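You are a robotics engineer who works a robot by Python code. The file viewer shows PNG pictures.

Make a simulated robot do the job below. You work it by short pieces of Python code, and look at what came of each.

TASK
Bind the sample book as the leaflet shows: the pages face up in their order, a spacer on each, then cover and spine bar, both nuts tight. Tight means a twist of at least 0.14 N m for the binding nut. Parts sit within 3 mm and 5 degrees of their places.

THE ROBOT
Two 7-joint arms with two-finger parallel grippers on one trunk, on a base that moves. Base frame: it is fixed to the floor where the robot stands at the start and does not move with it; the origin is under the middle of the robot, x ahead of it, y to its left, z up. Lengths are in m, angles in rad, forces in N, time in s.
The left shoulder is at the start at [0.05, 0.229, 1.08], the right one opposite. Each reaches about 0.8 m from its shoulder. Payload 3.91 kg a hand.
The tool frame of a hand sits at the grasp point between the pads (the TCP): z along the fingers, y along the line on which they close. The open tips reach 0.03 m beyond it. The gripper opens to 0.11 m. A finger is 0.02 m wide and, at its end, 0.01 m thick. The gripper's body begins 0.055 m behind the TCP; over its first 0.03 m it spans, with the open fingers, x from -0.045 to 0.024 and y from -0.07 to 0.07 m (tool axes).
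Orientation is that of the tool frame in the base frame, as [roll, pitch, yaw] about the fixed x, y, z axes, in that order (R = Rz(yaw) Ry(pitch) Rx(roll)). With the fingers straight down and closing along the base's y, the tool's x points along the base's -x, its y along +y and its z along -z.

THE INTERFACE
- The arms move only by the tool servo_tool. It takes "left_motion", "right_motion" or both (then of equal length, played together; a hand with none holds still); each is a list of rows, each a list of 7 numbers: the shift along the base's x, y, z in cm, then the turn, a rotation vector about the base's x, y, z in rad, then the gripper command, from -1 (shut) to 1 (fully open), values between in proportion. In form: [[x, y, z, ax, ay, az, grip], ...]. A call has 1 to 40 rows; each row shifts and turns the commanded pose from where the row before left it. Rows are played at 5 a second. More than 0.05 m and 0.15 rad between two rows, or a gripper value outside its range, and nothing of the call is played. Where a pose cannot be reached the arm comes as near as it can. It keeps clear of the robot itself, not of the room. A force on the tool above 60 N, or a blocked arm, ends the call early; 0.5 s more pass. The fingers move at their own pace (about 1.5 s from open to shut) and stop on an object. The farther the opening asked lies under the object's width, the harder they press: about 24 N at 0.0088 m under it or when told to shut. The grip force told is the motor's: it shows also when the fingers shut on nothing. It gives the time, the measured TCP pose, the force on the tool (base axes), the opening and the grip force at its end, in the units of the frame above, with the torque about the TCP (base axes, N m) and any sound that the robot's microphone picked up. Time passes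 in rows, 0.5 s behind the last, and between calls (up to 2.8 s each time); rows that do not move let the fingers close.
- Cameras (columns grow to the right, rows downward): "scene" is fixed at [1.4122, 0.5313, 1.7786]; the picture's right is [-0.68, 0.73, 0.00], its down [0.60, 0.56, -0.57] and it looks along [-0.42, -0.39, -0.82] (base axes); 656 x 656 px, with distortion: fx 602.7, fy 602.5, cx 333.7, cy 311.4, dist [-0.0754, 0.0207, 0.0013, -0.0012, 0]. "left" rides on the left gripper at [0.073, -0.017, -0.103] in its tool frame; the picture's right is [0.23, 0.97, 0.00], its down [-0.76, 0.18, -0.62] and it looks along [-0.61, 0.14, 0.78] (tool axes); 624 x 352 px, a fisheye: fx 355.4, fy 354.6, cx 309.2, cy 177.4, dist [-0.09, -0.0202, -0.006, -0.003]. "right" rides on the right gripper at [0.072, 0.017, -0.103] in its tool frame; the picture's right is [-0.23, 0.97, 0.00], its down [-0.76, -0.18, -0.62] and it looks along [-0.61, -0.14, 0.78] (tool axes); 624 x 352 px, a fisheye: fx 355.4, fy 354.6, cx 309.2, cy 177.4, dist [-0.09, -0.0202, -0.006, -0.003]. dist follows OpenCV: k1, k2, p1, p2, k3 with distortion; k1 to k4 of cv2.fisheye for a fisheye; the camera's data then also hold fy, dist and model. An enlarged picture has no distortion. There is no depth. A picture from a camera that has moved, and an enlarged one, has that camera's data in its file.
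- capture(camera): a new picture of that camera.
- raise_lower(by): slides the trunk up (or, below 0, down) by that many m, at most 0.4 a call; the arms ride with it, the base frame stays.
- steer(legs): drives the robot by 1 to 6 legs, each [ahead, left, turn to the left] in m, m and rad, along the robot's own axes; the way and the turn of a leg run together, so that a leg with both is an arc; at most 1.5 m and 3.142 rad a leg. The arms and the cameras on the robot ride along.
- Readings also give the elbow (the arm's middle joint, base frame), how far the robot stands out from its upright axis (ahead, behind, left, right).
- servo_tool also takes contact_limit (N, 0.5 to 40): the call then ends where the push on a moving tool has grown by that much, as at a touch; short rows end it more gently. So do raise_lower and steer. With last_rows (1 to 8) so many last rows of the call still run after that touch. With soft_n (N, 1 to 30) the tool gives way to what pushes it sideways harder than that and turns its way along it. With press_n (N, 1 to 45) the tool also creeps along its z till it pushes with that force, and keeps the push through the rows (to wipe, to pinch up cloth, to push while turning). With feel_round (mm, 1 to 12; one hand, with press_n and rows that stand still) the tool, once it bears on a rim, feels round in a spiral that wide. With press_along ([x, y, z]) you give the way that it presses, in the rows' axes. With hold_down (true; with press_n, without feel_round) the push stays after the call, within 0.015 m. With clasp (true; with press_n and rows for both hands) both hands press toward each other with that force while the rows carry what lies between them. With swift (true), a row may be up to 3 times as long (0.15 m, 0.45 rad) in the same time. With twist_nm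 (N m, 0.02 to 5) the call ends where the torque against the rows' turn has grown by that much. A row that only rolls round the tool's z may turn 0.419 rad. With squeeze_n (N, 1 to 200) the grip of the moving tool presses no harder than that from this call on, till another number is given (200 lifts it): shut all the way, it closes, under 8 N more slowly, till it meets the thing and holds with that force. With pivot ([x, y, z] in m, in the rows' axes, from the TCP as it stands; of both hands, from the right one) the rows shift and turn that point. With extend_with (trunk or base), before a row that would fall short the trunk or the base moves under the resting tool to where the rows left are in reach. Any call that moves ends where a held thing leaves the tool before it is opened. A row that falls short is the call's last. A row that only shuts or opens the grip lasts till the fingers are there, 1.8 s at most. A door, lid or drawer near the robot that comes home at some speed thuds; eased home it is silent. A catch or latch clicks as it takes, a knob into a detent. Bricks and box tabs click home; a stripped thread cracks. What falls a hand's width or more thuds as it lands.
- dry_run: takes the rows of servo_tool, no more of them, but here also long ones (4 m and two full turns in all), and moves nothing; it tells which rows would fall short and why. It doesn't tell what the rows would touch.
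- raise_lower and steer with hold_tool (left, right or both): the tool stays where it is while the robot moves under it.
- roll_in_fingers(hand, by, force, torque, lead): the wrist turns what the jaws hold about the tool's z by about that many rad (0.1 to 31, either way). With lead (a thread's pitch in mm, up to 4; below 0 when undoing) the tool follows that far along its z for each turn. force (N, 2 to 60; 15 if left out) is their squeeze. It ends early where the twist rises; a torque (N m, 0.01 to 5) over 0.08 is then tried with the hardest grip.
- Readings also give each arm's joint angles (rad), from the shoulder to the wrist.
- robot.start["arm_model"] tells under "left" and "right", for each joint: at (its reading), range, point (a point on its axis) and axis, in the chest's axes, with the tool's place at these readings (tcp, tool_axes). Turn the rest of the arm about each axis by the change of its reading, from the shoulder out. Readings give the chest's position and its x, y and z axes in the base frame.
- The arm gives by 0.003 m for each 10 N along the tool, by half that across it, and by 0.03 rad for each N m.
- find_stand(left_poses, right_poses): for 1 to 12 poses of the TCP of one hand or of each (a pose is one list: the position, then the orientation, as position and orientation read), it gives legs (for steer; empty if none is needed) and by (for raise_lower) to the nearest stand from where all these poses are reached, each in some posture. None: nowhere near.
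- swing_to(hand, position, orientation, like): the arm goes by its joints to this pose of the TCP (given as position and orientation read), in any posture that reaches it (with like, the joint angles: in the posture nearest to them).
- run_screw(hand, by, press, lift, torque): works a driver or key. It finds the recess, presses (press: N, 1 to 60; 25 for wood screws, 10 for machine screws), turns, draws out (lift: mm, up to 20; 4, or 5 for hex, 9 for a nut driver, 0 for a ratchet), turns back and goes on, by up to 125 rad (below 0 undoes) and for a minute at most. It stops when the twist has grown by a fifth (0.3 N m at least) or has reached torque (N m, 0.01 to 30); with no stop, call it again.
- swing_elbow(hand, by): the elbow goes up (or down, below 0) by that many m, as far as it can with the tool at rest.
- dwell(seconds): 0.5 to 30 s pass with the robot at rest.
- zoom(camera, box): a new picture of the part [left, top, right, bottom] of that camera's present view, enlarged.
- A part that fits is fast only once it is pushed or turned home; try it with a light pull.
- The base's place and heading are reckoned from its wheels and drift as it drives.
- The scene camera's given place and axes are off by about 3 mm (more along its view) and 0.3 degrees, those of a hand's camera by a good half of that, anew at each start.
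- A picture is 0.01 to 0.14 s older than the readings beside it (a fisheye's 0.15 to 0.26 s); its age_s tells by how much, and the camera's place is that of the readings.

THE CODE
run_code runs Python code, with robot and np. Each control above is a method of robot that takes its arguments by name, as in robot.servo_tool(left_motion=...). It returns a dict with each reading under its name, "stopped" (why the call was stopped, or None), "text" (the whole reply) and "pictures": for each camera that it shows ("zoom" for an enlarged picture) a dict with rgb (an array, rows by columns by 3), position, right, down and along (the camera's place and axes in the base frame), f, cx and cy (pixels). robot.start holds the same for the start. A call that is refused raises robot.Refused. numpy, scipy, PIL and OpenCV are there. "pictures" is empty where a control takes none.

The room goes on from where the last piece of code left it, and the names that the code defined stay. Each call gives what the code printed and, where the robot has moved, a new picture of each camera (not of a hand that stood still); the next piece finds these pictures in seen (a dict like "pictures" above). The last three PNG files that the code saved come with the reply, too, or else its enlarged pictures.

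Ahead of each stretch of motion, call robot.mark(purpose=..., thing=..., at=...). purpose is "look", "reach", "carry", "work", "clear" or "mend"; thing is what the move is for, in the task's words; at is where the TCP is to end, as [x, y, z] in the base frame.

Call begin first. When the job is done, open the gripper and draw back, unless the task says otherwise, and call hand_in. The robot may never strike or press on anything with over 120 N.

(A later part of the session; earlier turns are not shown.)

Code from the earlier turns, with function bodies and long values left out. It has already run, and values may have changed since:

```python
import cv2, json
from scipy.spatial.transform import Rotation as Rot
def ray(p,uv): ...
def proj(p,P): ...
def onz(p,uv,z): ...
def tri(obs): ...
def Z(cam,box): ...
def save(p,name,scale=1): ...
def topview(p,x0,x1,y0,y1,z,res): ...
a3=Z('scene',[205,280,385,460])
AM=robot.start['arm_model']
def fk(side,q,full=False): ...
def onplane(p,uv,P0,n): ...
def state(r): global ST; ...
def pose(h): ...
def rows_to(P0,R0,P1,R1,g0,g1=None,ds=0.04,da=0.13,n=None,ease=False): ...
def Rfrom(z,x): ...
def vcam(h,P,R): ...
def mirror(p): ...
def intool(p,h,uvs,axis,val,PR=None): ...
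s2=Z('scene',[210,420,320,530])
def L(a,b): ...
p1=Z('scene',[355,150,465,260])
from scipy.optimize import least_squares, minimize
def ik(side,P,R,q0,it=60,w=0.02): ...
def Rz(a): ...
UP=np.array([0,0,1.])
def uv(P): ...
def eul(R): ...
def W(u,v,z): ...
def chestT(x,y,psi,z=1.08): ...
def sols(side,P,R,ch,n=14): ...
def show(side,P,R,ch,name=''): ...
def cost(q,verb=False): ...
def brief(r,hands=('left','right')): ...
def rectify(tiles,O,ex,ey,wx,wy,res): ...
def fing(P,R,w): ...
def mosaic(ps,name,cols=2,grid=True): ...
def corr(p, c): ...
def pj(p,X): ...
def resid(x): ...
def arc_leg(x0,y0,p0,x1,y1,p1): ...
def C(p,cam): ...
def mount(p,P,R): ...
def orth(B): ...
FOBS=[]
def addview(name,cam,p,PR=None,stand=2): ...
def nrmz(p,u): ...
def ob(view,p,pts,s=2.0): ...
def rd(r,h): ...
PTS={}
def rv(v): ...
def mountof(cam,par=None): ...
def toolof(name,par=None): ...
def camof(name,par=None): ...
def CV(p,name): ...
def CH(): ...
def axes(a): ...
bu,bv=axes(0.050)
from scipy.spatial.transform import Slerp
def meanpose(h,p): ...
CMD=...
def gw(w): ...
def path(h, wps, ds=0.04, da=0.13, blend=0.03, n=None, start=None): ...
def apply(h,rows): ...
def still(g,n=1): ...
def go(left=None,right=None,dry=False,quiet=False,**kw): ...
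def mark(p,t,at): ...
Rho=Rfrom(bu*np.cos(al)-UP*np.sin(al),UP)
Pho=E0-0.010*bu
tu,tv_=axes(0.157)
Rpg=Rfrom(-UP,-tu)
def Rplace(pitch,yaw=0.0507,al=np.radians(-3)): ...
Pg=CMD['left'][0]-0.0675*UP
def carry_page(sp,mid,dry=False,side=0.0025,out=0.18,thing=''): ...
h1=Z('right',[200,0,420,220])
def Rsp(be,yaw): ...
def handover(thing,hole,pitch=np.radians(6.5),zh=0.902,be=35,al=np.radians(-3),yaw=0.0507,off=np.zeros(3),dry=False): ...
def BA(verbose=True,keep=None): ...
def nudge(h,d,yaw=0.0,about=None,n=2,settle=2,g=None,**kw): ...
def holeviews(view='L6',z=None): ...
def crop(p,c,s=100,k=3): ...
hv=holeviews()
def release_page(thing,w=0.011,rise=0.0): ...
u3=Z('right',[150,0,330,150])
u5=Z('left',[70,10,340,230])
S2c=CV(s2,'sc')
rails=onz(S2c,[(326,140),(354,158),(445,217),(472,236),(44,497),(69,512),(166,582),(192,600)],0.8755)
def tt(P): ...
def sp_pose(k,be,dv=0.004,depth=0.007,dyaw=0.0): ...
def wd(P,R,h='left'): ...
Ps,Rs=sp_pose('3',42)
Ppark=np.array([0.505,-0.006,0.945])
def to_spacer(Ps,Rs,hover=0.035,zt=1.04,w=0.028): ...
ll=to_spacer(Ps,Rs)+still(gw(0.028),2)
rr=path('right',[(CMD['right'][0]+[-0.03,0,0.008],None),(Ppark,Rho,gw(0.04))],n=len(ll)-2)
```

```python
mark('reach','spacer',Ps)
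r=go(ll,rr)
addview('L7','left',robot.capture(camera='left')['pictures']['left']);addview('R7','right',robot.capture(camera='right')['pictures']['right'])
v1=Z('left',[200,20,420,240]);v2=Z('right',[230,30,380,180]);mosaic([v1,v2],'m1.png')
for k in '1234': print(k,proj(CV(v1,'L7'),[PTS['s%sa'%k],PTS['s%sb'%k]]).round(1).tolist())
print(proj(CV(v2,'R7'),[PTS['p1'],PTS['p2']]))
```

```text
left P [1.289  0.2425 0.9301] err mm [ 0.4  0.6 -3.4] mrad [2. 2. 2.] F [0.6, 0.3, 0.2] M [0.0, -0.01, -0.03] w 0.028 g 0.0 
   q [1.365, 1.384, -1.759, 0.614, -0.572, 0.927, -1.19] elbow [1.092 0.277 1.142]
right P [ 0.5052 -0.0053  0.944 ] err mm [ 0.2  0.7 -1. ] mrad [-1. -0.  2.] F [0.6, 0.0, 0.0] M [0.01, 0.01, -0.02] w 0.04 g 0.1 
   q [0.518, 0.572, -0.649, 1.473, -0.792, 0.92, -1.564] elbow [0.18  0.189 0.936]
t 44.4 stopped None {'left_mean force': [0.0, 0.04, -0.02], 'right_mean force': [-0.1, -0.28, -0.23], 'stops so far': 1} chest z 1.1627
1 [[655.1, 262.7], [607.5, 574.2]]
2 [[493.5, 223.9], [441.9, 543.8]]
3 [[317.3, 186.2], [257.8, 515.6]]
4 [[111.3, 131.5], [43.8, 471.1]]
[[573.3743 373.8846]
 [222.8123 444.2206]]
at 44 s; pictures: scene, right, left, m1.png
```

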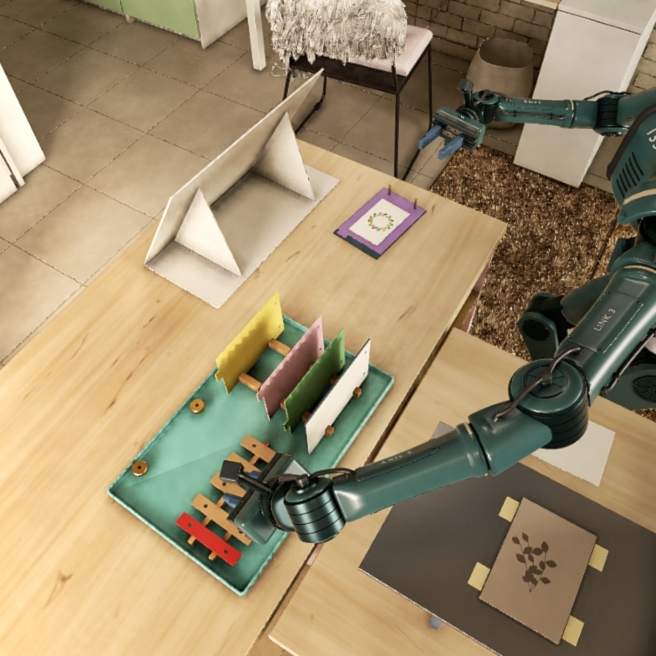

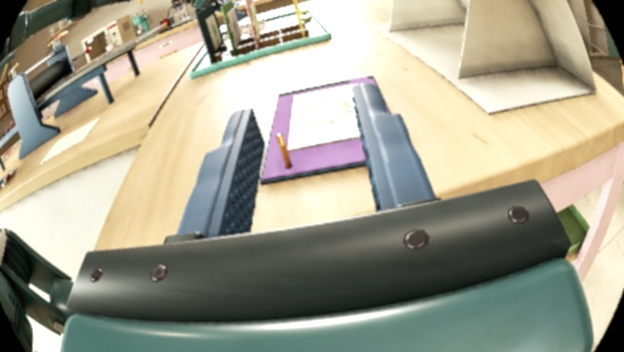

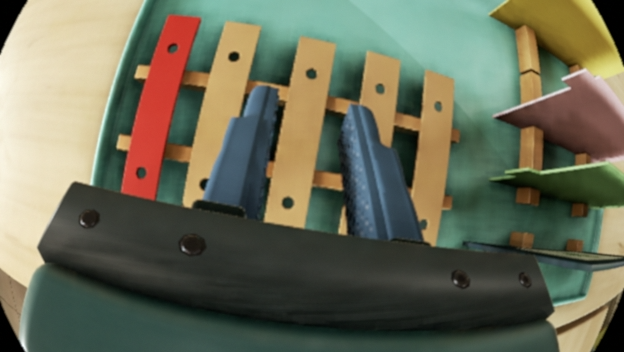

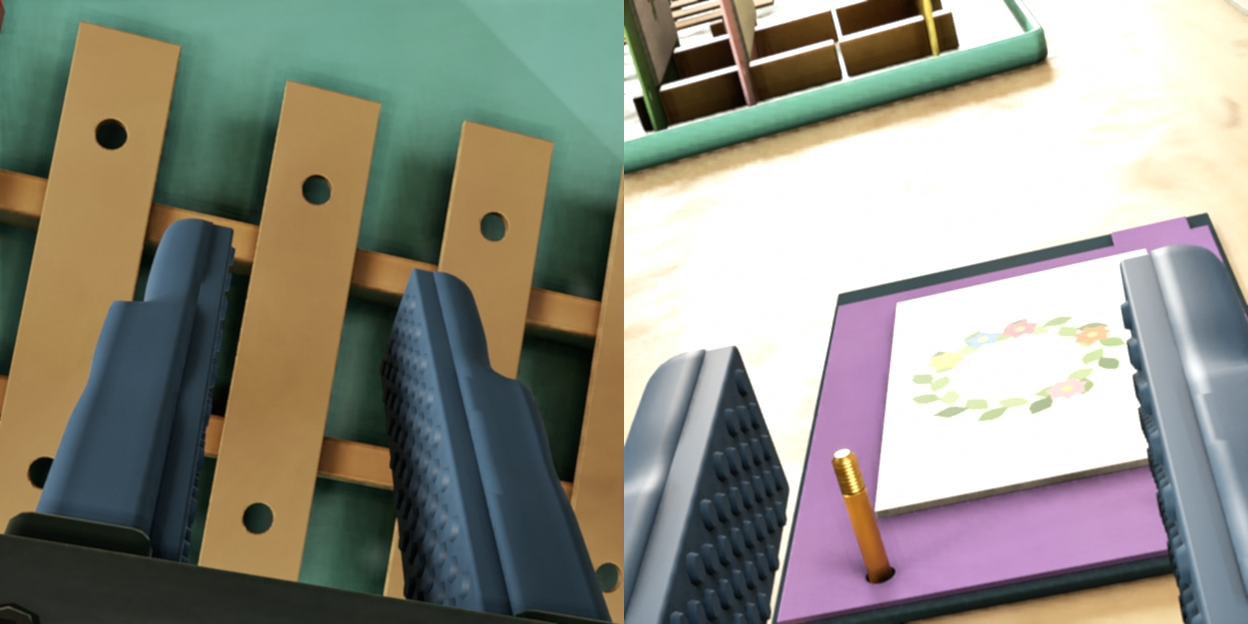

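```python
ob('L7',v1,dict(s3a=(316,189),s3b=(258,518),s4a=(111,133),s2a=(494,227)),1.2)
for sx,sy,u in((1,-1,(233,229)),(1,1,(414,268)),(-1,1,(381,366))): FOBS.append(('left',sx,sy,0.028,nrmz(v1,u),2.0/v1['f']))
for sx,sy,u in((1,-1,(113,346)),(-1,-1,(166,488)),(1,1,(496,262))): FOBS.append(('right',sx,sy,0.040,nrmz(v2,u),2.0/v2['f']))
BA()
Ps,Rs=sp_pose('3',42);P,R=toolof('L7');d=Ps-P;print('go',d*1000,Rot.from_matrix(Rs@R.T).as_rotvec())
```

```text
cost 36.34303362923852 176
mleft [-0.2  0.9  4.  -2.8 -2.  -3. ]; mright [ 1.   1.   0.7 -2.6  0.  -2.3]; fing [-0.2  0.5 -0. ]; vsc [  0.4   2.4   1.3 -10.5   5.   -3.9]; vL0 [ 0.4  0.5  0.3 -0.5 -1.4 -1.2]; s0 [0.4 5.  3. ]; vR0 [ 0.1 -0.1 -0.  -0.1 -0.2 -0.3]; vR1 [-0.5 -0.3 -0.5 -5.8 -0.6  8. ]; vL2 [ 0.  -0.   0.7  0.4  0.3  0.2]; s1 [ 0.9 -2.3  1.5]; vL3 [ 0.6 -0.  -0.5  0.2  1.3 -0.6]; vL4 [-0.6  0.  -0.1  0.3 -0.4  0. ]; vR4 [-0.1  0.2  0.2  1.  -0.9  0.6]; vL6 [-0.1 -0.4 -0.2  0.   1.8 -0.1]; vR6 [ 0.   0.4  0.2 -0.3 -0.3  0.7]; vL7 [ 0.1 -0.2 -0.1 -0.1  0.1  0.3]; vR7 [-0. -0. -0. -0.  0. -0.]; 
bad [] other [ 0.1 -0.  -0.2  0.5 -0.9  0.3  0.5 -0.1 -0.2 -0.9  0.1  0.1  0.1  2.1  0.4 -0.9 -0.2 -0.9  0.8 -0.3  0.4  0.2  0.  -1.   0.5  1.  -1.3  0.  -0.2 -0.3 -1.3
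  0.3  0.4  0.  -0.6  0.5 -0.8  0.4 -0.4  0.2  0.3 -0.3 -0.3  0.1 -0.5  0.1  0.1  0.1  0.4 -0.3  0.   0.1  0.2 -0.4 -0.2]
go [ -0.6842   0.069  -32.0739] [-0.0008 -0.0023  0.0008]
at 44 s; pictures: none, as the robot has not moved
```

```python
mark('reach','spacer',Ps)
r=nudge('left',d,n=5,settle=0,contact_limit=4)
if not r['stopped']:
    r=go(still(-1)+still(-1,2),squeeze_n=14)
v1=Z('left',[200,20,420,240]);v3=Z('right',[215,0,290,40]);mosaic([v1,v3],'m1.png')
```

```text
left P [1.2884 0.2419 0.9002] err mm [ 0.5 -0.1 -1.2] mrad [2. 2. 2.] F [0.3, 0.5, 0.0] M [0.01, -0.02, 0.03] w 0.028 g 0.0 
   q [1.237, 1.337, -1.737, 0.553, -0.443, 0.901, -1.276] elbow [1.084 0.264 1.129]
t 46.2 stopped None {'stops so far': 1} chest z 1.1627
left P [1.2886 0.2417 0.9001] err mm [ 0.7 -0.3 -1.3] mrad [2. 2. 3.] F [1.3, 0.2, -0.2] M [0.02, 0.01, 0.03] w 0.0191 g 13.4 
   q [1.236, 1.335, -1.737, 0.552, -0.442, 0.901, -1.278] elbow [1.084 0.264 1.129]
t 47.4 stopped None {'left_mean force': [0.0, 0.17, 0.18], 'right_mean force': [0.12, 0.01, -0.03], 'stops so far': 1} chest z 1.1627
at 47 s; pictures: scene, left, m1.png
```

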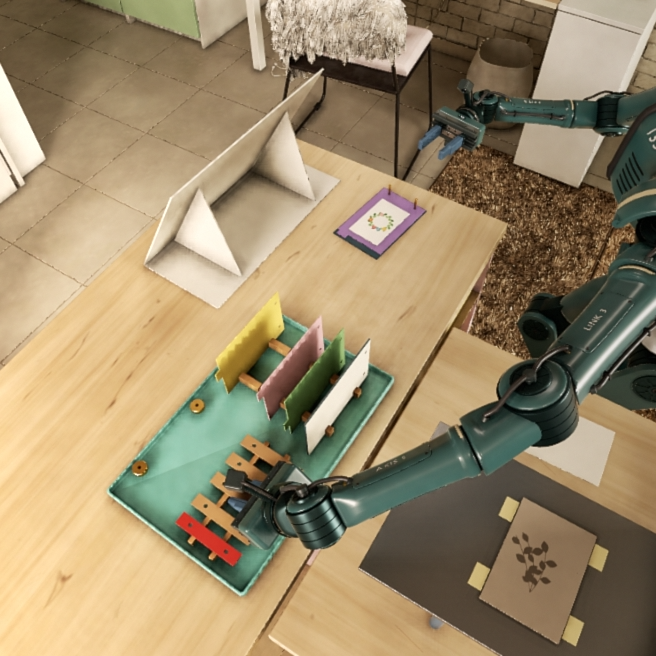

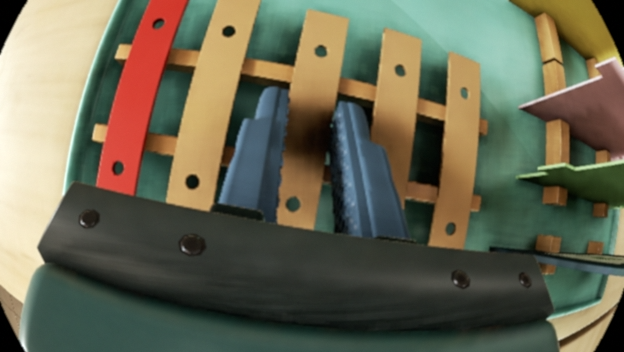

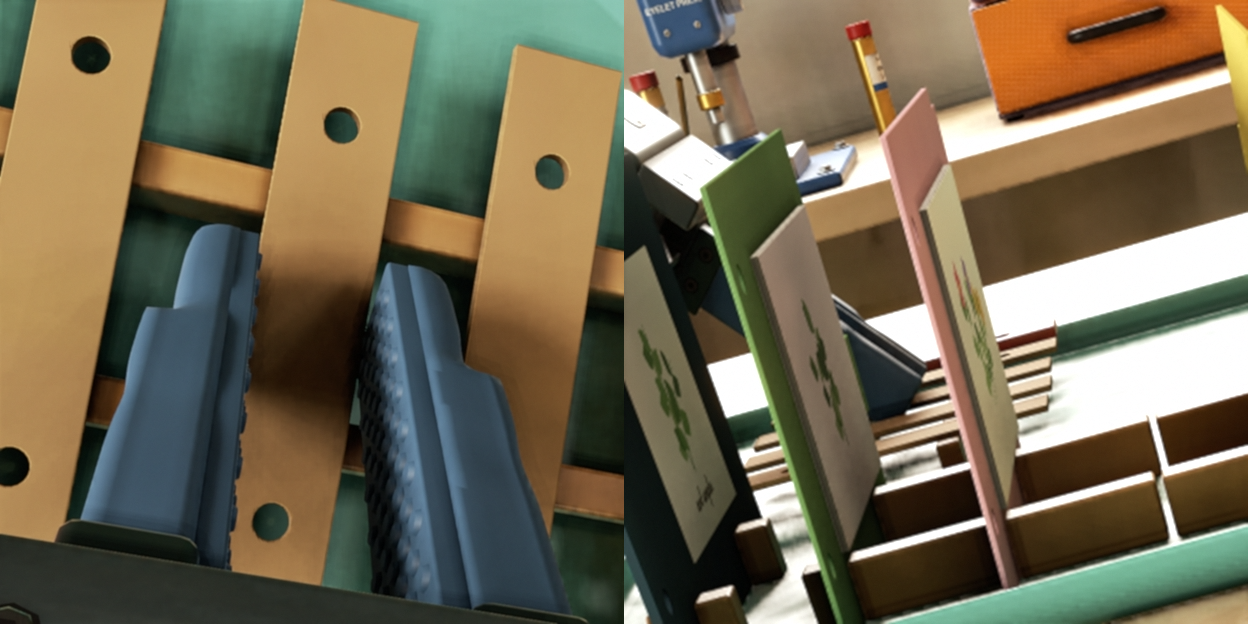

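```python
def toolcam(p,h):
    q=dict(p);t,B=mountof(h);q['position']=t;q['right'],q['down'],q['along']=B.T;return q
def holes_in_hand(p,uvs,R,L=0.0683):
    # both holes lie in a level plane, L apart
    q=toolcam(p,'left');n=R.T@UP;X=onplane(q,uvs,q['position']-0.15*n,n);k=L/np.linalg.norm(X[1]-X[0]);return q['position']+(X-q['position'])*k
hh=holes_in_hand(v1,[(341,125),(270,522)],CMD['left'][1]);print(hh*1000)
P,R=meanpose('left',v1);print(P+hh@R.T)
def cmp_scene(ref,box,name='m1.png'):
    p=Z('scene',box);mosaic([ref,p],name);return p
def shift(ref,p,c,s=22):
    a=cv2.cvtColor(ref['rgb'],cv2.COLOR_RGB2GRAY).astype(np.float32);b=cv2.cvtColor(p['rgb'],cv2.COLOR_RGB2GRAY).astype(np.float32)
    x,y=int(c[0]),int(c[1]);t=a[y-s:y+s,x-s:x+s];m=16;w=b[y-s-m:y+s+m,x-s-m:x+s+m]
    k=4;res=cv2.matchTemplate(cv2.resize(w,None,fx=k,fy=k,interpolation=cv2.INTER_CUBIC),cv2.resize(t,None,fx=k,fy=k,interpolation=cv2.INTER_CUBIC),cv2.TM_CCOEFF_NORMED)
    _,q,_,l=cv2.minMaxLoc(res);return np.array(l)/k-m,q
pn=cmp_scene(p1,[355,150,465,260])
for c in((205,216),(359,301),(421,370),(173,230)): print(shift(p1,pn,c,12))
```

```text
[[ 22.8055  -0.2424  50.5306]
 [-27.9512  -0.3411   4.829 ]]
[[1.297  0.1916 0.8776]
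 [1.2863 0.2591 0.8778]]
(array([ 2.5, -3.5]), 0.9180088639259338)
(array([ 3.  , -4.25]), 0.8854550123214722)
(array([ 3.75, -4.25]), 0.895203709602356)
(array([ 15.5, -16. ]), 0.8535395264625549)
at 47 s; pictures: m1.png
```

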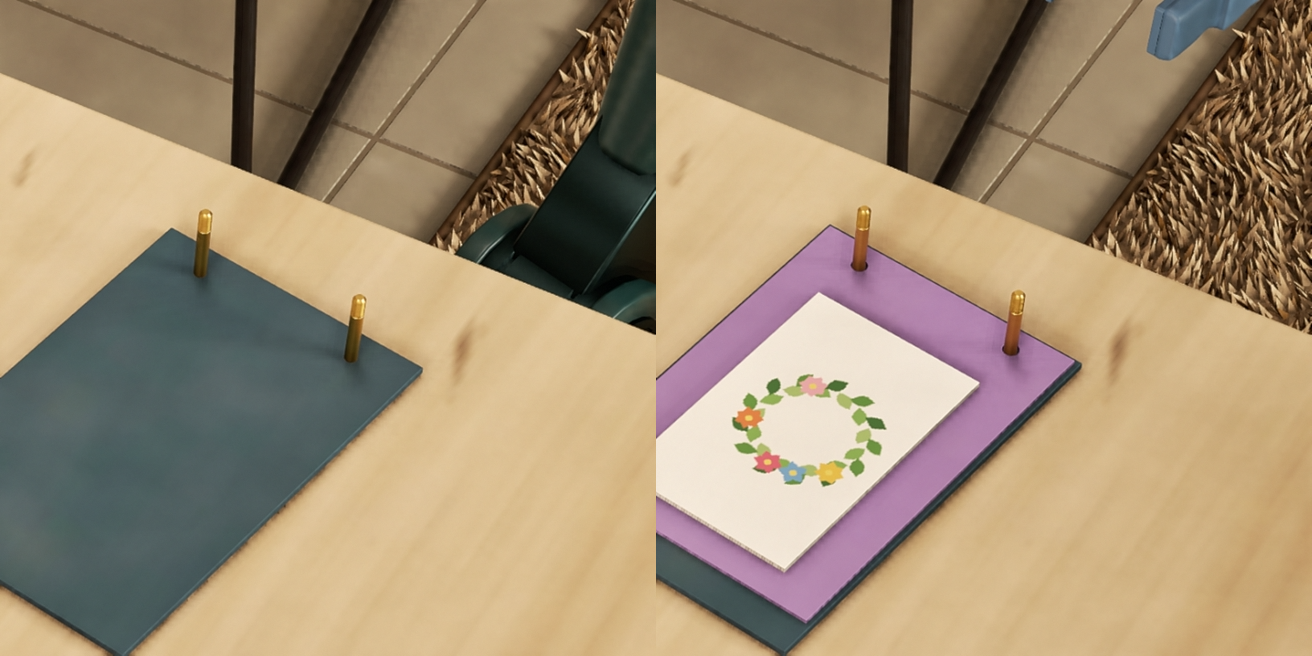

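```python
REFP=p1;P1c=CV(p1,'sc');REFUV=[(205,216),(359,301)];POST0=[PTS['p1'].copy(),PTS['p2'].copy()]
def posts_now(s=10,verbose=True):
    p=Z('scene',[355,150,465,260]);out=[]
    for c,X in zip(REFUV,POST0):
        sh,q=shift(REFP,p,c,s);a=onz(P1c,[c,np.array(c)+sh],X[2]-0.002);out.append(X+a[1]-a[0])
        if verbose: print(sh,round(q,2),((a[1]-a[0])*1000).round(1))
    return out
POST=posts_now()
def book():
    d=POST[1]-POST[0];return (POST[0]+POST[1])/2,np.arctan2(-d[0],d[1])
pm,byaw=book();print(pm,byaw)
def spacer_target(hh,be,zh):
    pm,byaw=book();R=Rsp(be,byaw);d=R@(hh[1]-hh[0]);R=Rz(byaw-np.arctan2(-d[0],d[1]))@R
    Hm=pm.copy();Hm[2]=zh;return Hm-R@hh.mean(0),R
Pt,Rt=spacer_target(hh,42,0.9005)
def from_spacer(Pt,Rt,zt=1.04):
    P=CMD['left'][0];a=P.copy();a[2]=zt;b=Pt+0.3*(a-Pt);b[2]=zt
    rows=[[0,0,0.5,0,0,0,-1],[0,0,1.0,0,0,0,-1]]
    return rows+path('left',[(a,None,-1),(b,Rt),(Pt+0.03*UP,None),(Pt,None)],ds=0.04,blend=0.045,start=[P+0.015*UP,CMD['left'][1],-1])+still(-1,2)
ll=from_spacer(Pt,Rt);go(ll,dry=True)
mark('carry','spacer',Pt-0.025*UP)
r=go(ll)
v1=Z('left',[220,20,420,220]);v2=Z('right',[230,60,400,190]);mosaic([v1,v2],'m1.png')
```

```text
[ 2.5 -3.5] 0.91 [-2.  -0.5  0. ]
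[ 3.   -4.25] 0.88 [-2.4 -0.5 -0. ]
[ 0.6243 -0.0003  0.8938] 0.05688104806033764
27 every row is in reach
left P [0.6215 0.0166 0.9219] err mm [-1.6  0.3 -0.9] mrad [2. 2. 1.] F [-0.5, 0.1, -0.4] M [0.0, -0.01, 0.02] w 0.0191 g 13.9 
   q [1.454, 0.483, -1.752, 1.916, -2.494, 1.243, 1.489] elbow [0.92  0.067 1.124]
t 52.9 stopped None {'left_mean force': [0.74, -0.21, -0.39], 'right_mean force': [-0.03, -0.04, -0.21], 'stops so far': 1} chest z 1.1596
at 53 s; pictures: scene, left, m1.png
```

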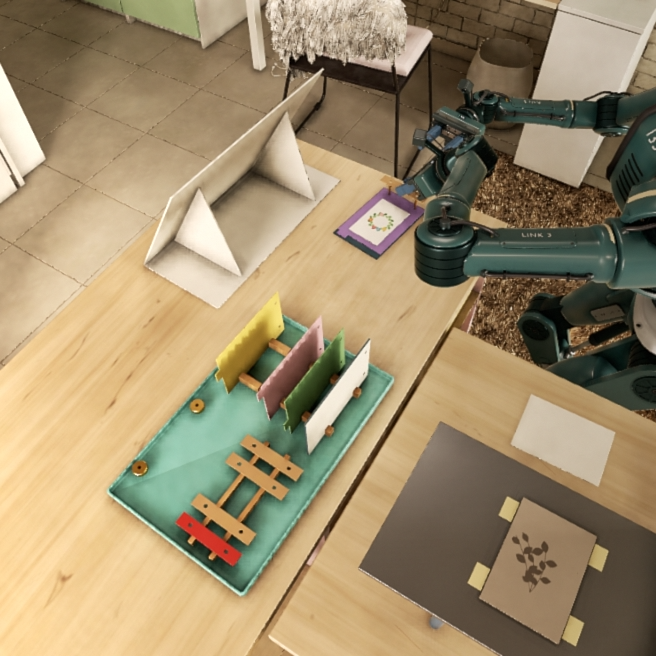

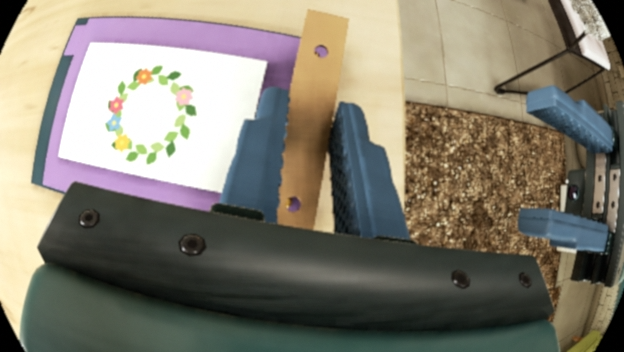

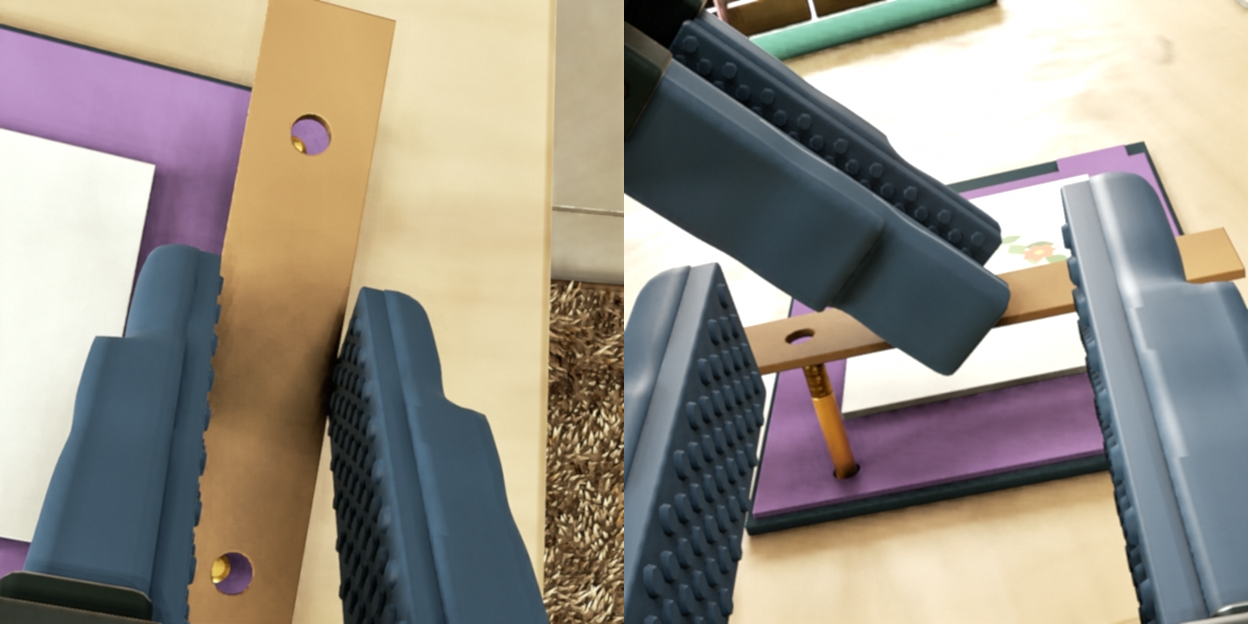

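```python
def hole_zooms(hh,s=60,k=5):
    p=robot.capture(camera='left')['pictures']['left'];out=[];cr=[]
    for X in hh:
        c=proj(toolcam(p,'left'),[X])[0];z=Z('left',[int(c[0]-26),max(0,int(c[1]-26)),int(c[0]+26),int(c[1]+26)]);c2=proj(toolcam(z,'left'),[X])[0].round()
        q=dict(z);q['rgb']=crop(z,c2,s,k)['rgb'];q['f']=z['f']*k;q['cx']=(z['cx']-(c2[0]-s)+0.5)*k-0.5;q['cy']=(z['cy']-(c2[1]-s)+0.5)*k-0.5;out.append(q)
    mosaic(out,'m1.png');return out
hz=hole_zooms(hh,75,4)
```

```text
at 53 s; pictures: m1.png
```

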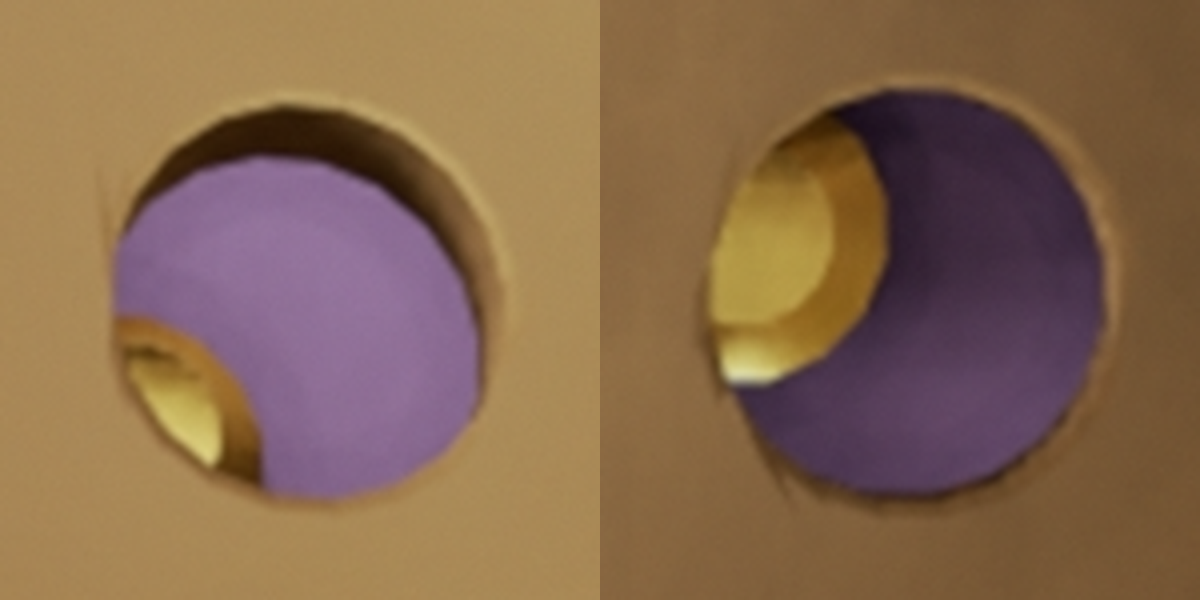

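```python
def pair(qs,uvs,R,L=0.0682,h='left'):
    n=R.T@UP;X=[]
    for q,u in zip(qs,uvs):
        q=toolcam(q,h);X.append(onplane(q,[u],q['position']-0.15*n,n)[0])
    X=np.array(X);o=q['position'];return o+(X-o)*L/np.linalg.norm(X[1]-X[0])
def offs(hz,holes,tips,R):
    Hh=pair(hz,holes,R);Tt=pair(hz,tips,R);D=(Tt-Hh)@R.T;print('tips - holes (mm)',(D*1000).round(2).tolist());
    a=R@(Hh[1]-Hh[0]);b=R@(Tt[1]-Tt[0]);yaw=np.arctan2(-b[0],b[1])-np.arctan2(-a[0],a[1]);print('yaw',yaw)
    return D.mean(0),yaw,Hh
D,yw,Hh=offs(hz,[(310,300),(307,290)],[(135,445),(148,243)],CMD['left'][1])
```

```text
tips - holes (mm) [[1.67, -0.11, -7.26], [1.89, -0.1, -7.26]]
yaw -0.00327995567882846
at 53 s; pictures: none, as the robot has not moved
```

```python
def thread(h,D,yaw,about,down,first=0.002,lim=3,step=0.005):
    P,R,g=CMD[h];P1=about+Rz(yaw)@(P-about)+[D[0],D[1],-first];R1=Rz(yaw)@R
    rows=rows_to(P,R,P1,R1,g,n=1)+rows_to(P1,R1,P1-0.002*UP,R1,g,n=1)
    rest=down-first-0.002;rows+=rows_to(P1,R1,P1-rest*UP,R1,g,n=int(np.ceil(rest/step)))
    return go(**{h:rows+still(g,1)},contact_limit=lim)
about=CMD['left'][0]+CMD['left'][1]@Hh.mean(0)
r=thread('left',D,yw,about,0.027)
v1=Z('left',[220,20,420,220]);v2=Z('right',[230,60,400,190]);mosaic([v1,v2],'m1.png')
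```

```text
left P [0.6252 0.0148 0.8947] err mm [ 0.3 -1.3 -1.1] mrad [4. 3. 3.] F [-1.0, 0.2, 1.0] M [0.0, 0.0, -0.03] w 0.0191 g 14.0 
   q [1.398, 0.48, -1.777, 1.883, -2.559, 1.21, 1.503] elbow [0.92  0.068 1.105]
t 54.7 stopped None {'stops so far': 1} chest z 1.1596
at 55 s; pictures: scene, left, m1.png
```

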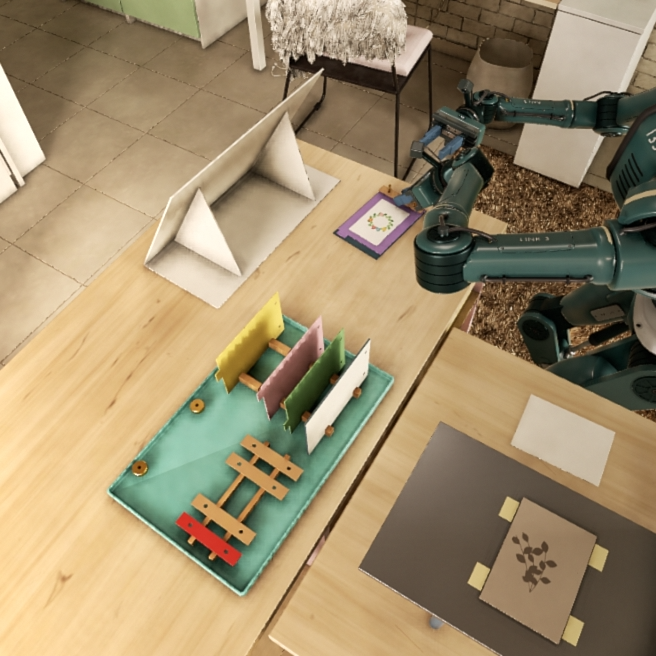

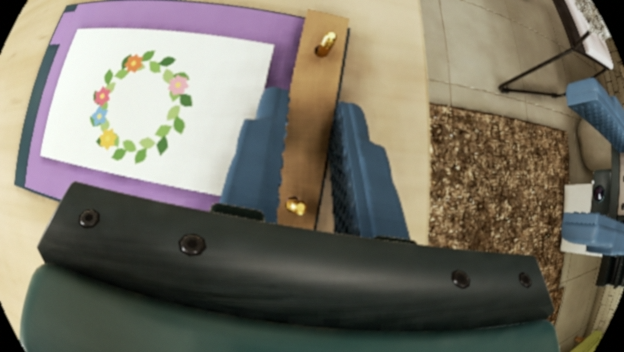

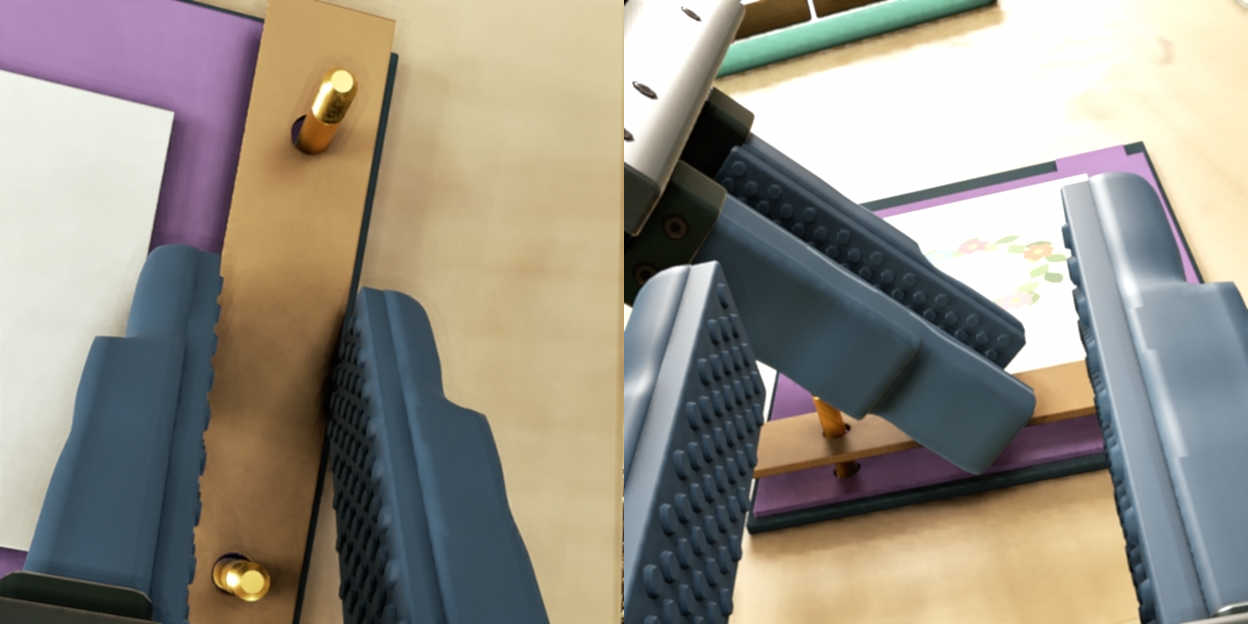

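```python
a3n=Z('scene',[205,280,385,460])
for c in((504,174),(291,440),(423,131),(266,45),(598,213)): print(shift(a3,a3n,c,12))
A3=CV(a3,'sc');ZT=0.9728
tops=onz(A3,[(266,43),(343,84),(423,129),(504,172)],ZT);topf=onz(A3,[(41,291),(123,341),(204,392),(291,440)],ZT)
print(tt(tops),tt(topf),tt(PTS['gr']),tt(PTS['grf']),tt(PTS['pi']),tt(PTS['puf']),tt(PTS['yef']),tt(PTS['cov']))
# where the purple page's spine edge really was, from the hand-over
print('purple grasp',tt(Pg),'spine',tt(Pg)[0]-0.0744)
```

```text
(array([-0.25,  0.  ]), 0.9840977191925049)
(array([-0.25,  0.  ]), 0.9980614185333252)
(array([-0.25,  0.  ]), 0.9877303242683411)
(array([0., 0.]), 0.9765557646751404)
(array([0., 0.]), 0.9992369413375854)
[[ 1.0217 -0.1166  0.9728]
 [ 1.0212 -0.073   0.9728]
 [ 1.0217 -0.0282  0.9728]
 [ 1.021   0.0152  0.9728]] [[ 1.1825 -0.1168  0.9728]
 [ 1.1822 -0.072   0.9728]
 [ 1.1824 -0.0285  0.9728]
 [ 1.1802  0.0149  0.9728]] [1.0222 0.0158 0.9735] [1.1803 0.0152 0.9731] [ 1.022  -0.0284  0.9734] [ 1.1821 -0.0721  0.9728] [ 1.1827 -0.1167  0.9733] [1.0187 0.0628 0.9778]
purple grasp [ 1.0951 -0.0723  0.9765] spine 1.0206729404367296
at 55 s; pictures: 244_zoom.png
```

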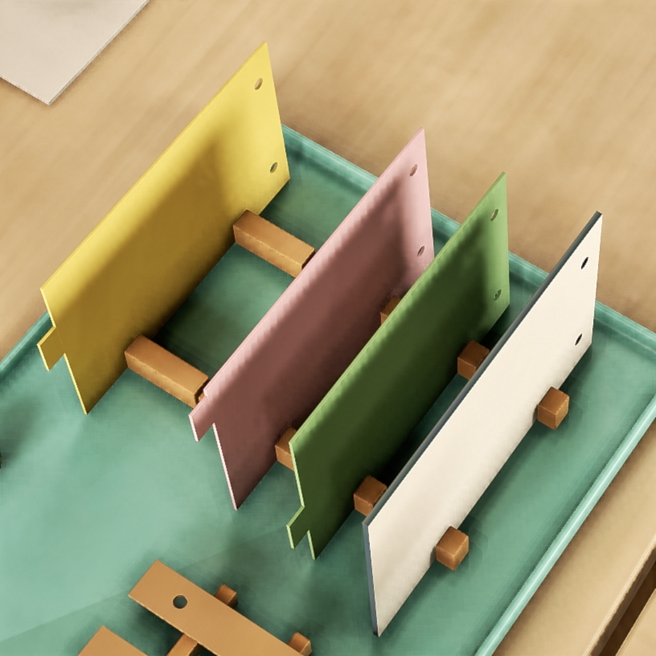

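```python
def TT(a,b,z): return tu*a+tv_*b+UP*z
def to_page(G,R,thing,dry=False,w0=0.026):
    P,R0,_=CMD['left'];c=P+0.55*(G-P);c[2]=1.05
    ll=path('left',[(P+0.04*UP,None,gw(w0+0.002)),(c,Slerp([0,1],Rot.from_matrix([R0,R]))(0.6).as_matrix()),(G-0.0*R[:,2]+0.072*UP,R,gw(0.028)),(G+0.035*UP,None)],ds=0.038,blend=0.035,start=[P,R0,gw(w0)])
    ll+=rows_to(G+0.035*UP,R,G,R,gw(0.028),gw(0.018),n=3)
    rr=still(CMD['right'][2],7)+path('right',[(Pho,Rho,gw(0.04))],n=8)
    if dry: return go(ll,rr,dry=True)
    mark('clear','spacer',P+0.04*UP);go(still(gw(w0)),quiet=True)
    mark('reach',thing,G);r=go(ll,rr)
    if not r['stopped']: r=go(still(-1),squeeze_n=200)
    return r
G=TT(1.0951,0.0172,0.9765)
to_page(G,Rpg,'green page',dry=True)
r=to_page(G,Rpg,'green page')
pn=Z('scene',[355,150,465,260])
```

```text
20 every row is in reach
t 55.3 stopped None {'left_mean force': [-0.27, 0.34, -0.33], 'right_mean force': [-0.23, 0.22, -0.61], 'stops so far': 1} chest z 1.1596
left P [1.0797 0.1866 0.9737] err mm [ 0.8 -1.6 -2.8] mrad [ 2.  4. -1.] F [-0.2, -0.4, 0.1] M [0.02, -0.01, 0.0] w 0.018 g 0.0 
   q [1.766, 1.316, -1.803, 1.375, -1.513, 1.539, -1.588] elbow [1.085 0.254 1.173]
right P [ 0.6047 -0.0018  0.9737] err mm [ 1.4 -1.4 -1.3] mrad [-2. -0. -0.] F [0.1, 0.0, 0.5] M [0.02, -0.02, 0.01] w 0.04 g 0.1 
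   q [0.665, 0.394, -0.78, 1.449, -0.927, 0.745, -1.428] elbow [0.229 0.145 0.938]
t 59.9 stopped None {'stops so far': 1} chest z 1.1587
left P [1.0796 0.187  0.9736] err mm [ 0.7 -1.2 -2.9] mrad [ 4.  5. -1.] F [-0.8, 0.2, 0.4] M [0.1, 0.02, 0.0] w 0.0027 g 24.4 
   q [1.766, 1.314, -1.803, 1.375, -1.513, 1.543, -1.588] elbow [1.085 0.254 1.173]
t 60.7 stopped None {'left_mean force': [0.0, 0.61, 0.16], 'right_mean force': [0.33, -0.09, -0.22], 'stops so far': 1} chest z 1.1587
at 61 s; pictures: scene, right, left, 249_zoom.png
```

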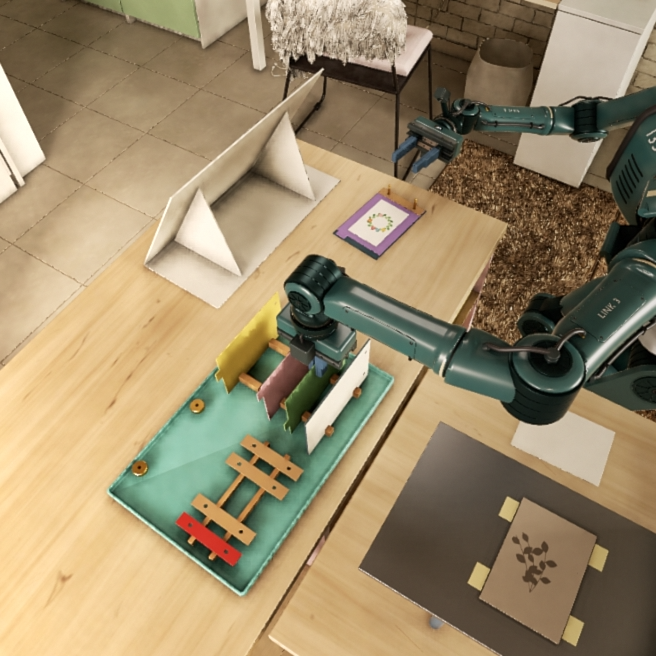

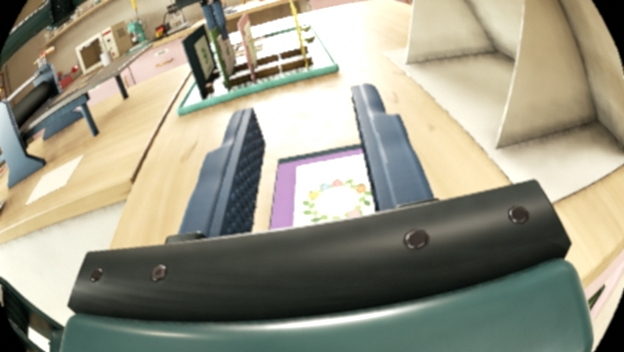

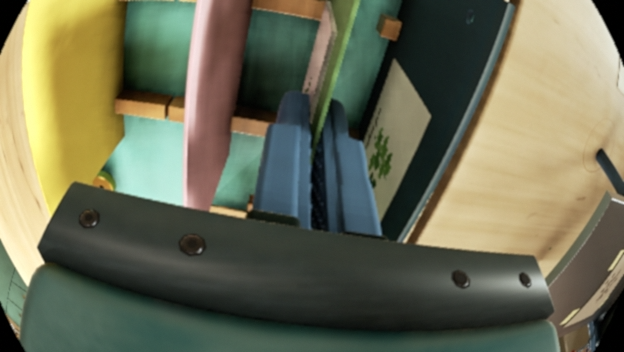

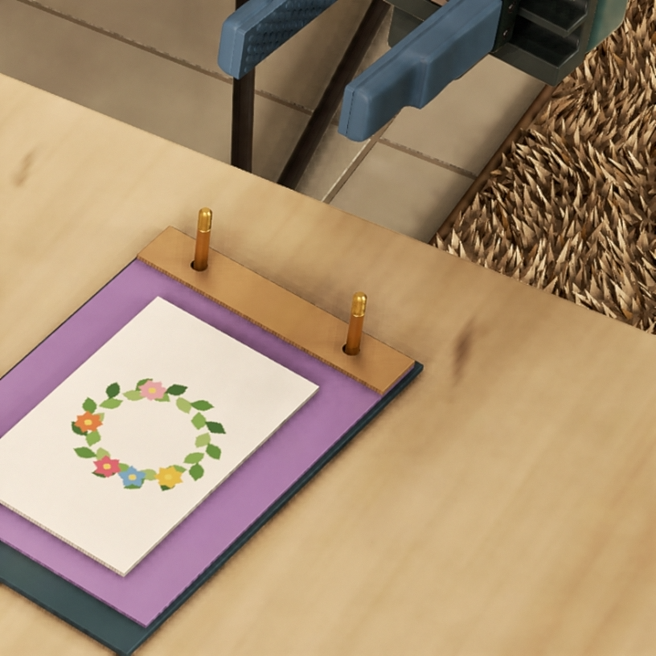

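```python
POST=posts_now();pm,byaw=book();print(pm,byaw)
def carry_page(sp,mid,dry=False,side=0.0025,out=0.18,thing='',lat=0.0):
    P=CMD['left'][0];E=CMD['right'][0]+0.010*bu
    T=E+sp*bu+mid*UP+lat*bv;R=Rfrom(-UP,-bu)
    w1=P+0.04*UP+side*tv_;w2=w1-out*tu;w2[2]=T[2]
    rows=path('left',[(P+0.012*UP+side*tv_,None),(w1,None),(w2,None),(T+0.075*bu,R),(T+0.03*bu,None)],ds=0.034,blend=0.025)
    rows=[list(np.array(rows[0])*np.r_[[.5]*6,1])]*2+rows[1:]
    rows+=[[*(-s*bu),0,0,0,-1] for s in(1.5,1.0,0.5)]+still(-1,1)
    rows=[list(map(float,x)) for x in rows]
    if not dry: mark('carry',thing,T)
    return go(rows,dry=dry)
carry_page(0.0735,0.058,dry=True)
r=carry_page(0.0735,0.058,thing='green page',side=0.003)
h1n=Z('right',[200,0,420,220]);mosaic([h1,h1n],'m1.png')
```

```text
[-0.25 -1.75] 0.9 [-0.6 -0.7  0. ]
[ 0.5 -2.5] 0.7 [-1.1 -0.6  0. ]
[ 0.6257 -0.0004  0.8938] 0.05810309253604726
20 every row is in reach
left P [0.6862 0.0037 1.0322] err mm [-0.5 -0.1 -0.8] mrad [ 1. -2.  2.] F [-0.2, 0.2, -0.4] M [-0.01, -0.02, 0.0] w 0.0027 g 23.9 
   q [1.773, 0.393, -1.695, 1.328, -1.381, 1.573, -0.824] elbow [0.897 0.057 1.217]
t 64.9 stopped None {'stops so far': 1} chest z 1.1616
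at 65 s; pictures: scene, left, m1.png
```

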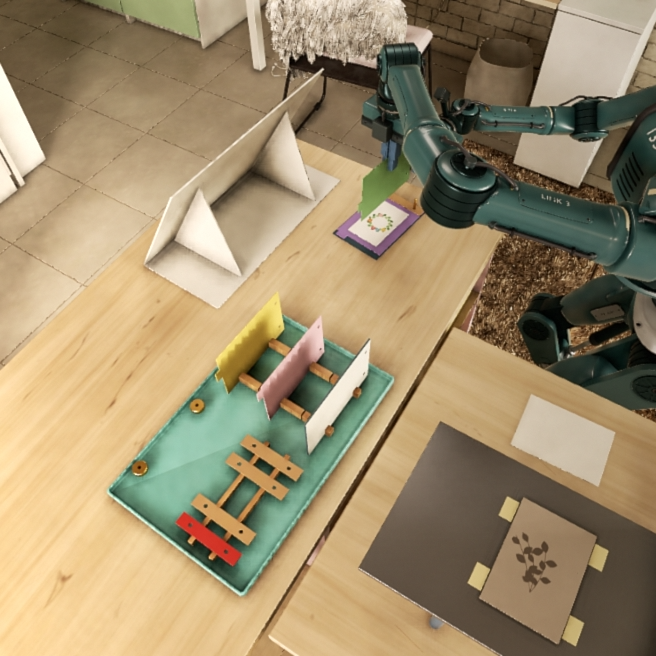

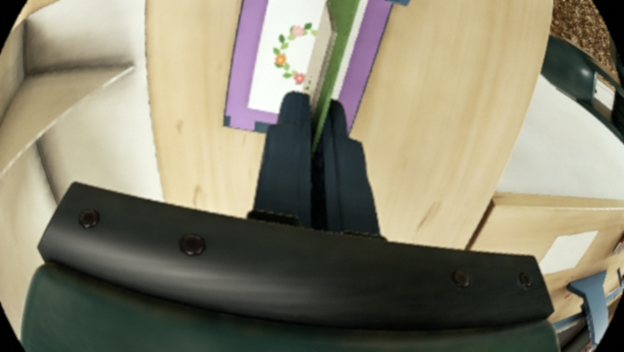

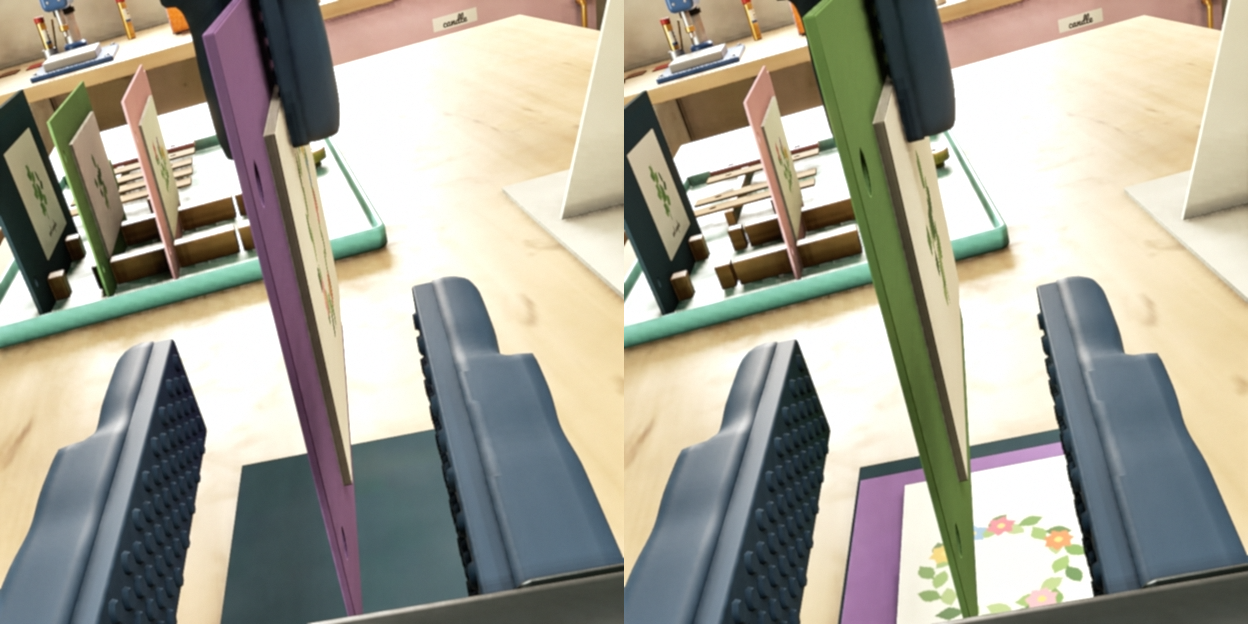

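```python
def fit_holes(p,uA,uB,dirv,h='right',L=0.0682):
    q=toolcam(p,h);f=lambda m:(proj(q,[m-dirv*L/2,m+dirv*L/2])-np.array([uA,uB])).ravel()
    s=least_squares(f,np.array([0,0,0.02]),x_scale=0.01);print('holes in hand',(s.x*1000).round(1),'res',s.fun.round(1));return s.x
dv=CMD['right'][1].T@UP
fit_holes(h1,(344,545),(258,185),dv)
hole=fit_holes(h1n,(334,540),(242,172),dv)
```

```text
holes in hand [-0.6  0.7 21.9] res [ 4.1 -1.1 -3.1  0.8]
holes in hand [ 2.  -0.8 20.7] res [ 3.6 -1.  -2.7  0.7]
at 65 s; pictures: none, as the robot has not moved
```

```python
def handover(thing,hole,pitch=np.radians(6.5),zh=0.8995,be=35,al=np.radians(-3),off=np.array([0.0004,0.0006,0]),lat=0.0,dry=False,wmax=0.004,dyaw=0.005):
    pm,byaw=book();Rp=Rplace(pitch,byaw+dyaw,al);Hm=pm.copy()+off;Hm[2]=zh;Pp=Hm-Rp@hole
    P0,R0,_=CMD['right'];P0=P0+lat*bv;Rm=Slerp([0,1],Rot.from_matrix([R0,Rp]))(0.55).as_matrix()
    rr=still(-1,2)+path('right',[(P0-0.012*UP,Rm,-1),(Pp+0.014*UP,Rp),(Pp,None)],ds=0.016,da=0.135,start=[P0,R0,-1],blend=0.01)
    Pl,Rl,_=CMD['left'];Rv=Rsp(be,0.0507);Pv=pm-0.012*bu+0.012*bv;Pv[2]=0.995
    Rlm=Slerp([0,1],Rot.from_matrix([Rl,Rv]))(0.6).as_matrix()
    ll=path('left',[(Pl+0.04*UP,None,gw(0.04)),(Pl+0.04*UP+0.02*bv,Rlm,gw(0.07)),(Pv,Rv)],ds=0.03,start=[Pl,Rl,gw(0.02)],n=len(rr)+1)
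    if dry: go(ll,rr,dry=True);return
    mark('reach',thing,P0);r=go(right=([[*map(float,lat*100*bv),0,0,0,gw(0.025)]] if lat else [])+still(-1))
    assert r['right_gripper_width']<wmax and r['right_grip_force']>15
    print('left F',r['left_wrist_force'],r['left_moment'])
    mark('carry',thing,Pp)
    return go(still(gw(0.02))+ll+still(gw(0.07),2),still(-1)+rr)
def page_zooms(s=110,k=2.75):
    p=robot.capture(camera='left')['pictures']['left'];P,R=meanpose('left',p);out=[]
    for X in POST:
        X=R.T@(X-P);c=proj(toolcam(p,'left'),[X])[0];z=Z('left',[int(c[0]-26),max(0,int(c[1]-26)),int(c[0]+26),int(c[1]+26)]);c2=proj(toolcam(z,'left'),[X])[0].round()
        s_=100;k_=3;q=dict(z);q['rgb']=crop(z,c2,s_,k_)['rgb'];q['f']=z['f']*k_;q['cx']=(z['cx']-(c2[0]-s_)+0.5)*k_-0.5;q['cy']=(z['cy']-(c2[1]-s_)+0.5)*k_-0.5;out.append(q)
    mosaic(out,'m1.png');return out
hole=np.array([0.0028,0,0.0198])
handover('green page',hole,dry=True,lat=0.001)
r=handover('green page',hole,lat=0.001)
hz=page_zooms();u3=Z('right',[190,0,320,110]);save(u3,'m2.png')
```

```text
17 every row is in reach
right P [ 0.6037 -0.0017  0.9739] err mm [ 0.4 -2.3 -1.1] mrad [1. 1. 2.] F [0.2, 0.0, 0.3] M [0.1, -0.04, 0.0] w 0.0012 g 24.6 
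   q [0.658, 0.393, -0.78, 1.449, -0.927, 0.745, -1.433] elbow [0.229 0.149 0.937]
t 65.8 stopped None {'stops so far': 1} chest z 1.1616
left F [0.3, -0.2, -1.2] [-0.12, -0.02, 0.02]
left P [0.6147 0.0124 0.9922] err mm [ 1.6  1.5 -2.8] mrad [ 2. -4. -2.] F [0.5, -0.2, -0.2] M [0.0, 0.02, 0.0] w 0.0699 g 0.0 
   q [1.738, 0.426, -1.803, 1.864, -2.082, 1.22, 1.4] elbow [0.903 0.062 1.206]
right P [ 0.6074 -0.0036  0.8996] err mm [ 0.5  1.3 -2.1] mrad [-3.  2. -3.] F [0.1, 0.4, -1.3] M [0.01, 0.04, -0.03] w 0.001 g 24.0 
   q [0.6, 0.262, -0.648, 1.258, -1.215, 0.97, -2.986] elbow [0.266 0.153 0.92 ]
t 70.2 stopped None {'left_mean force': [-0.42, -0.1, -0.14], 'right_mean force': [-0.16, -0.29, 0.08], 'stops so far': 1} chest z 1.162
at 70 s; pictures: scene, right, left, m1.png, m2.png
```

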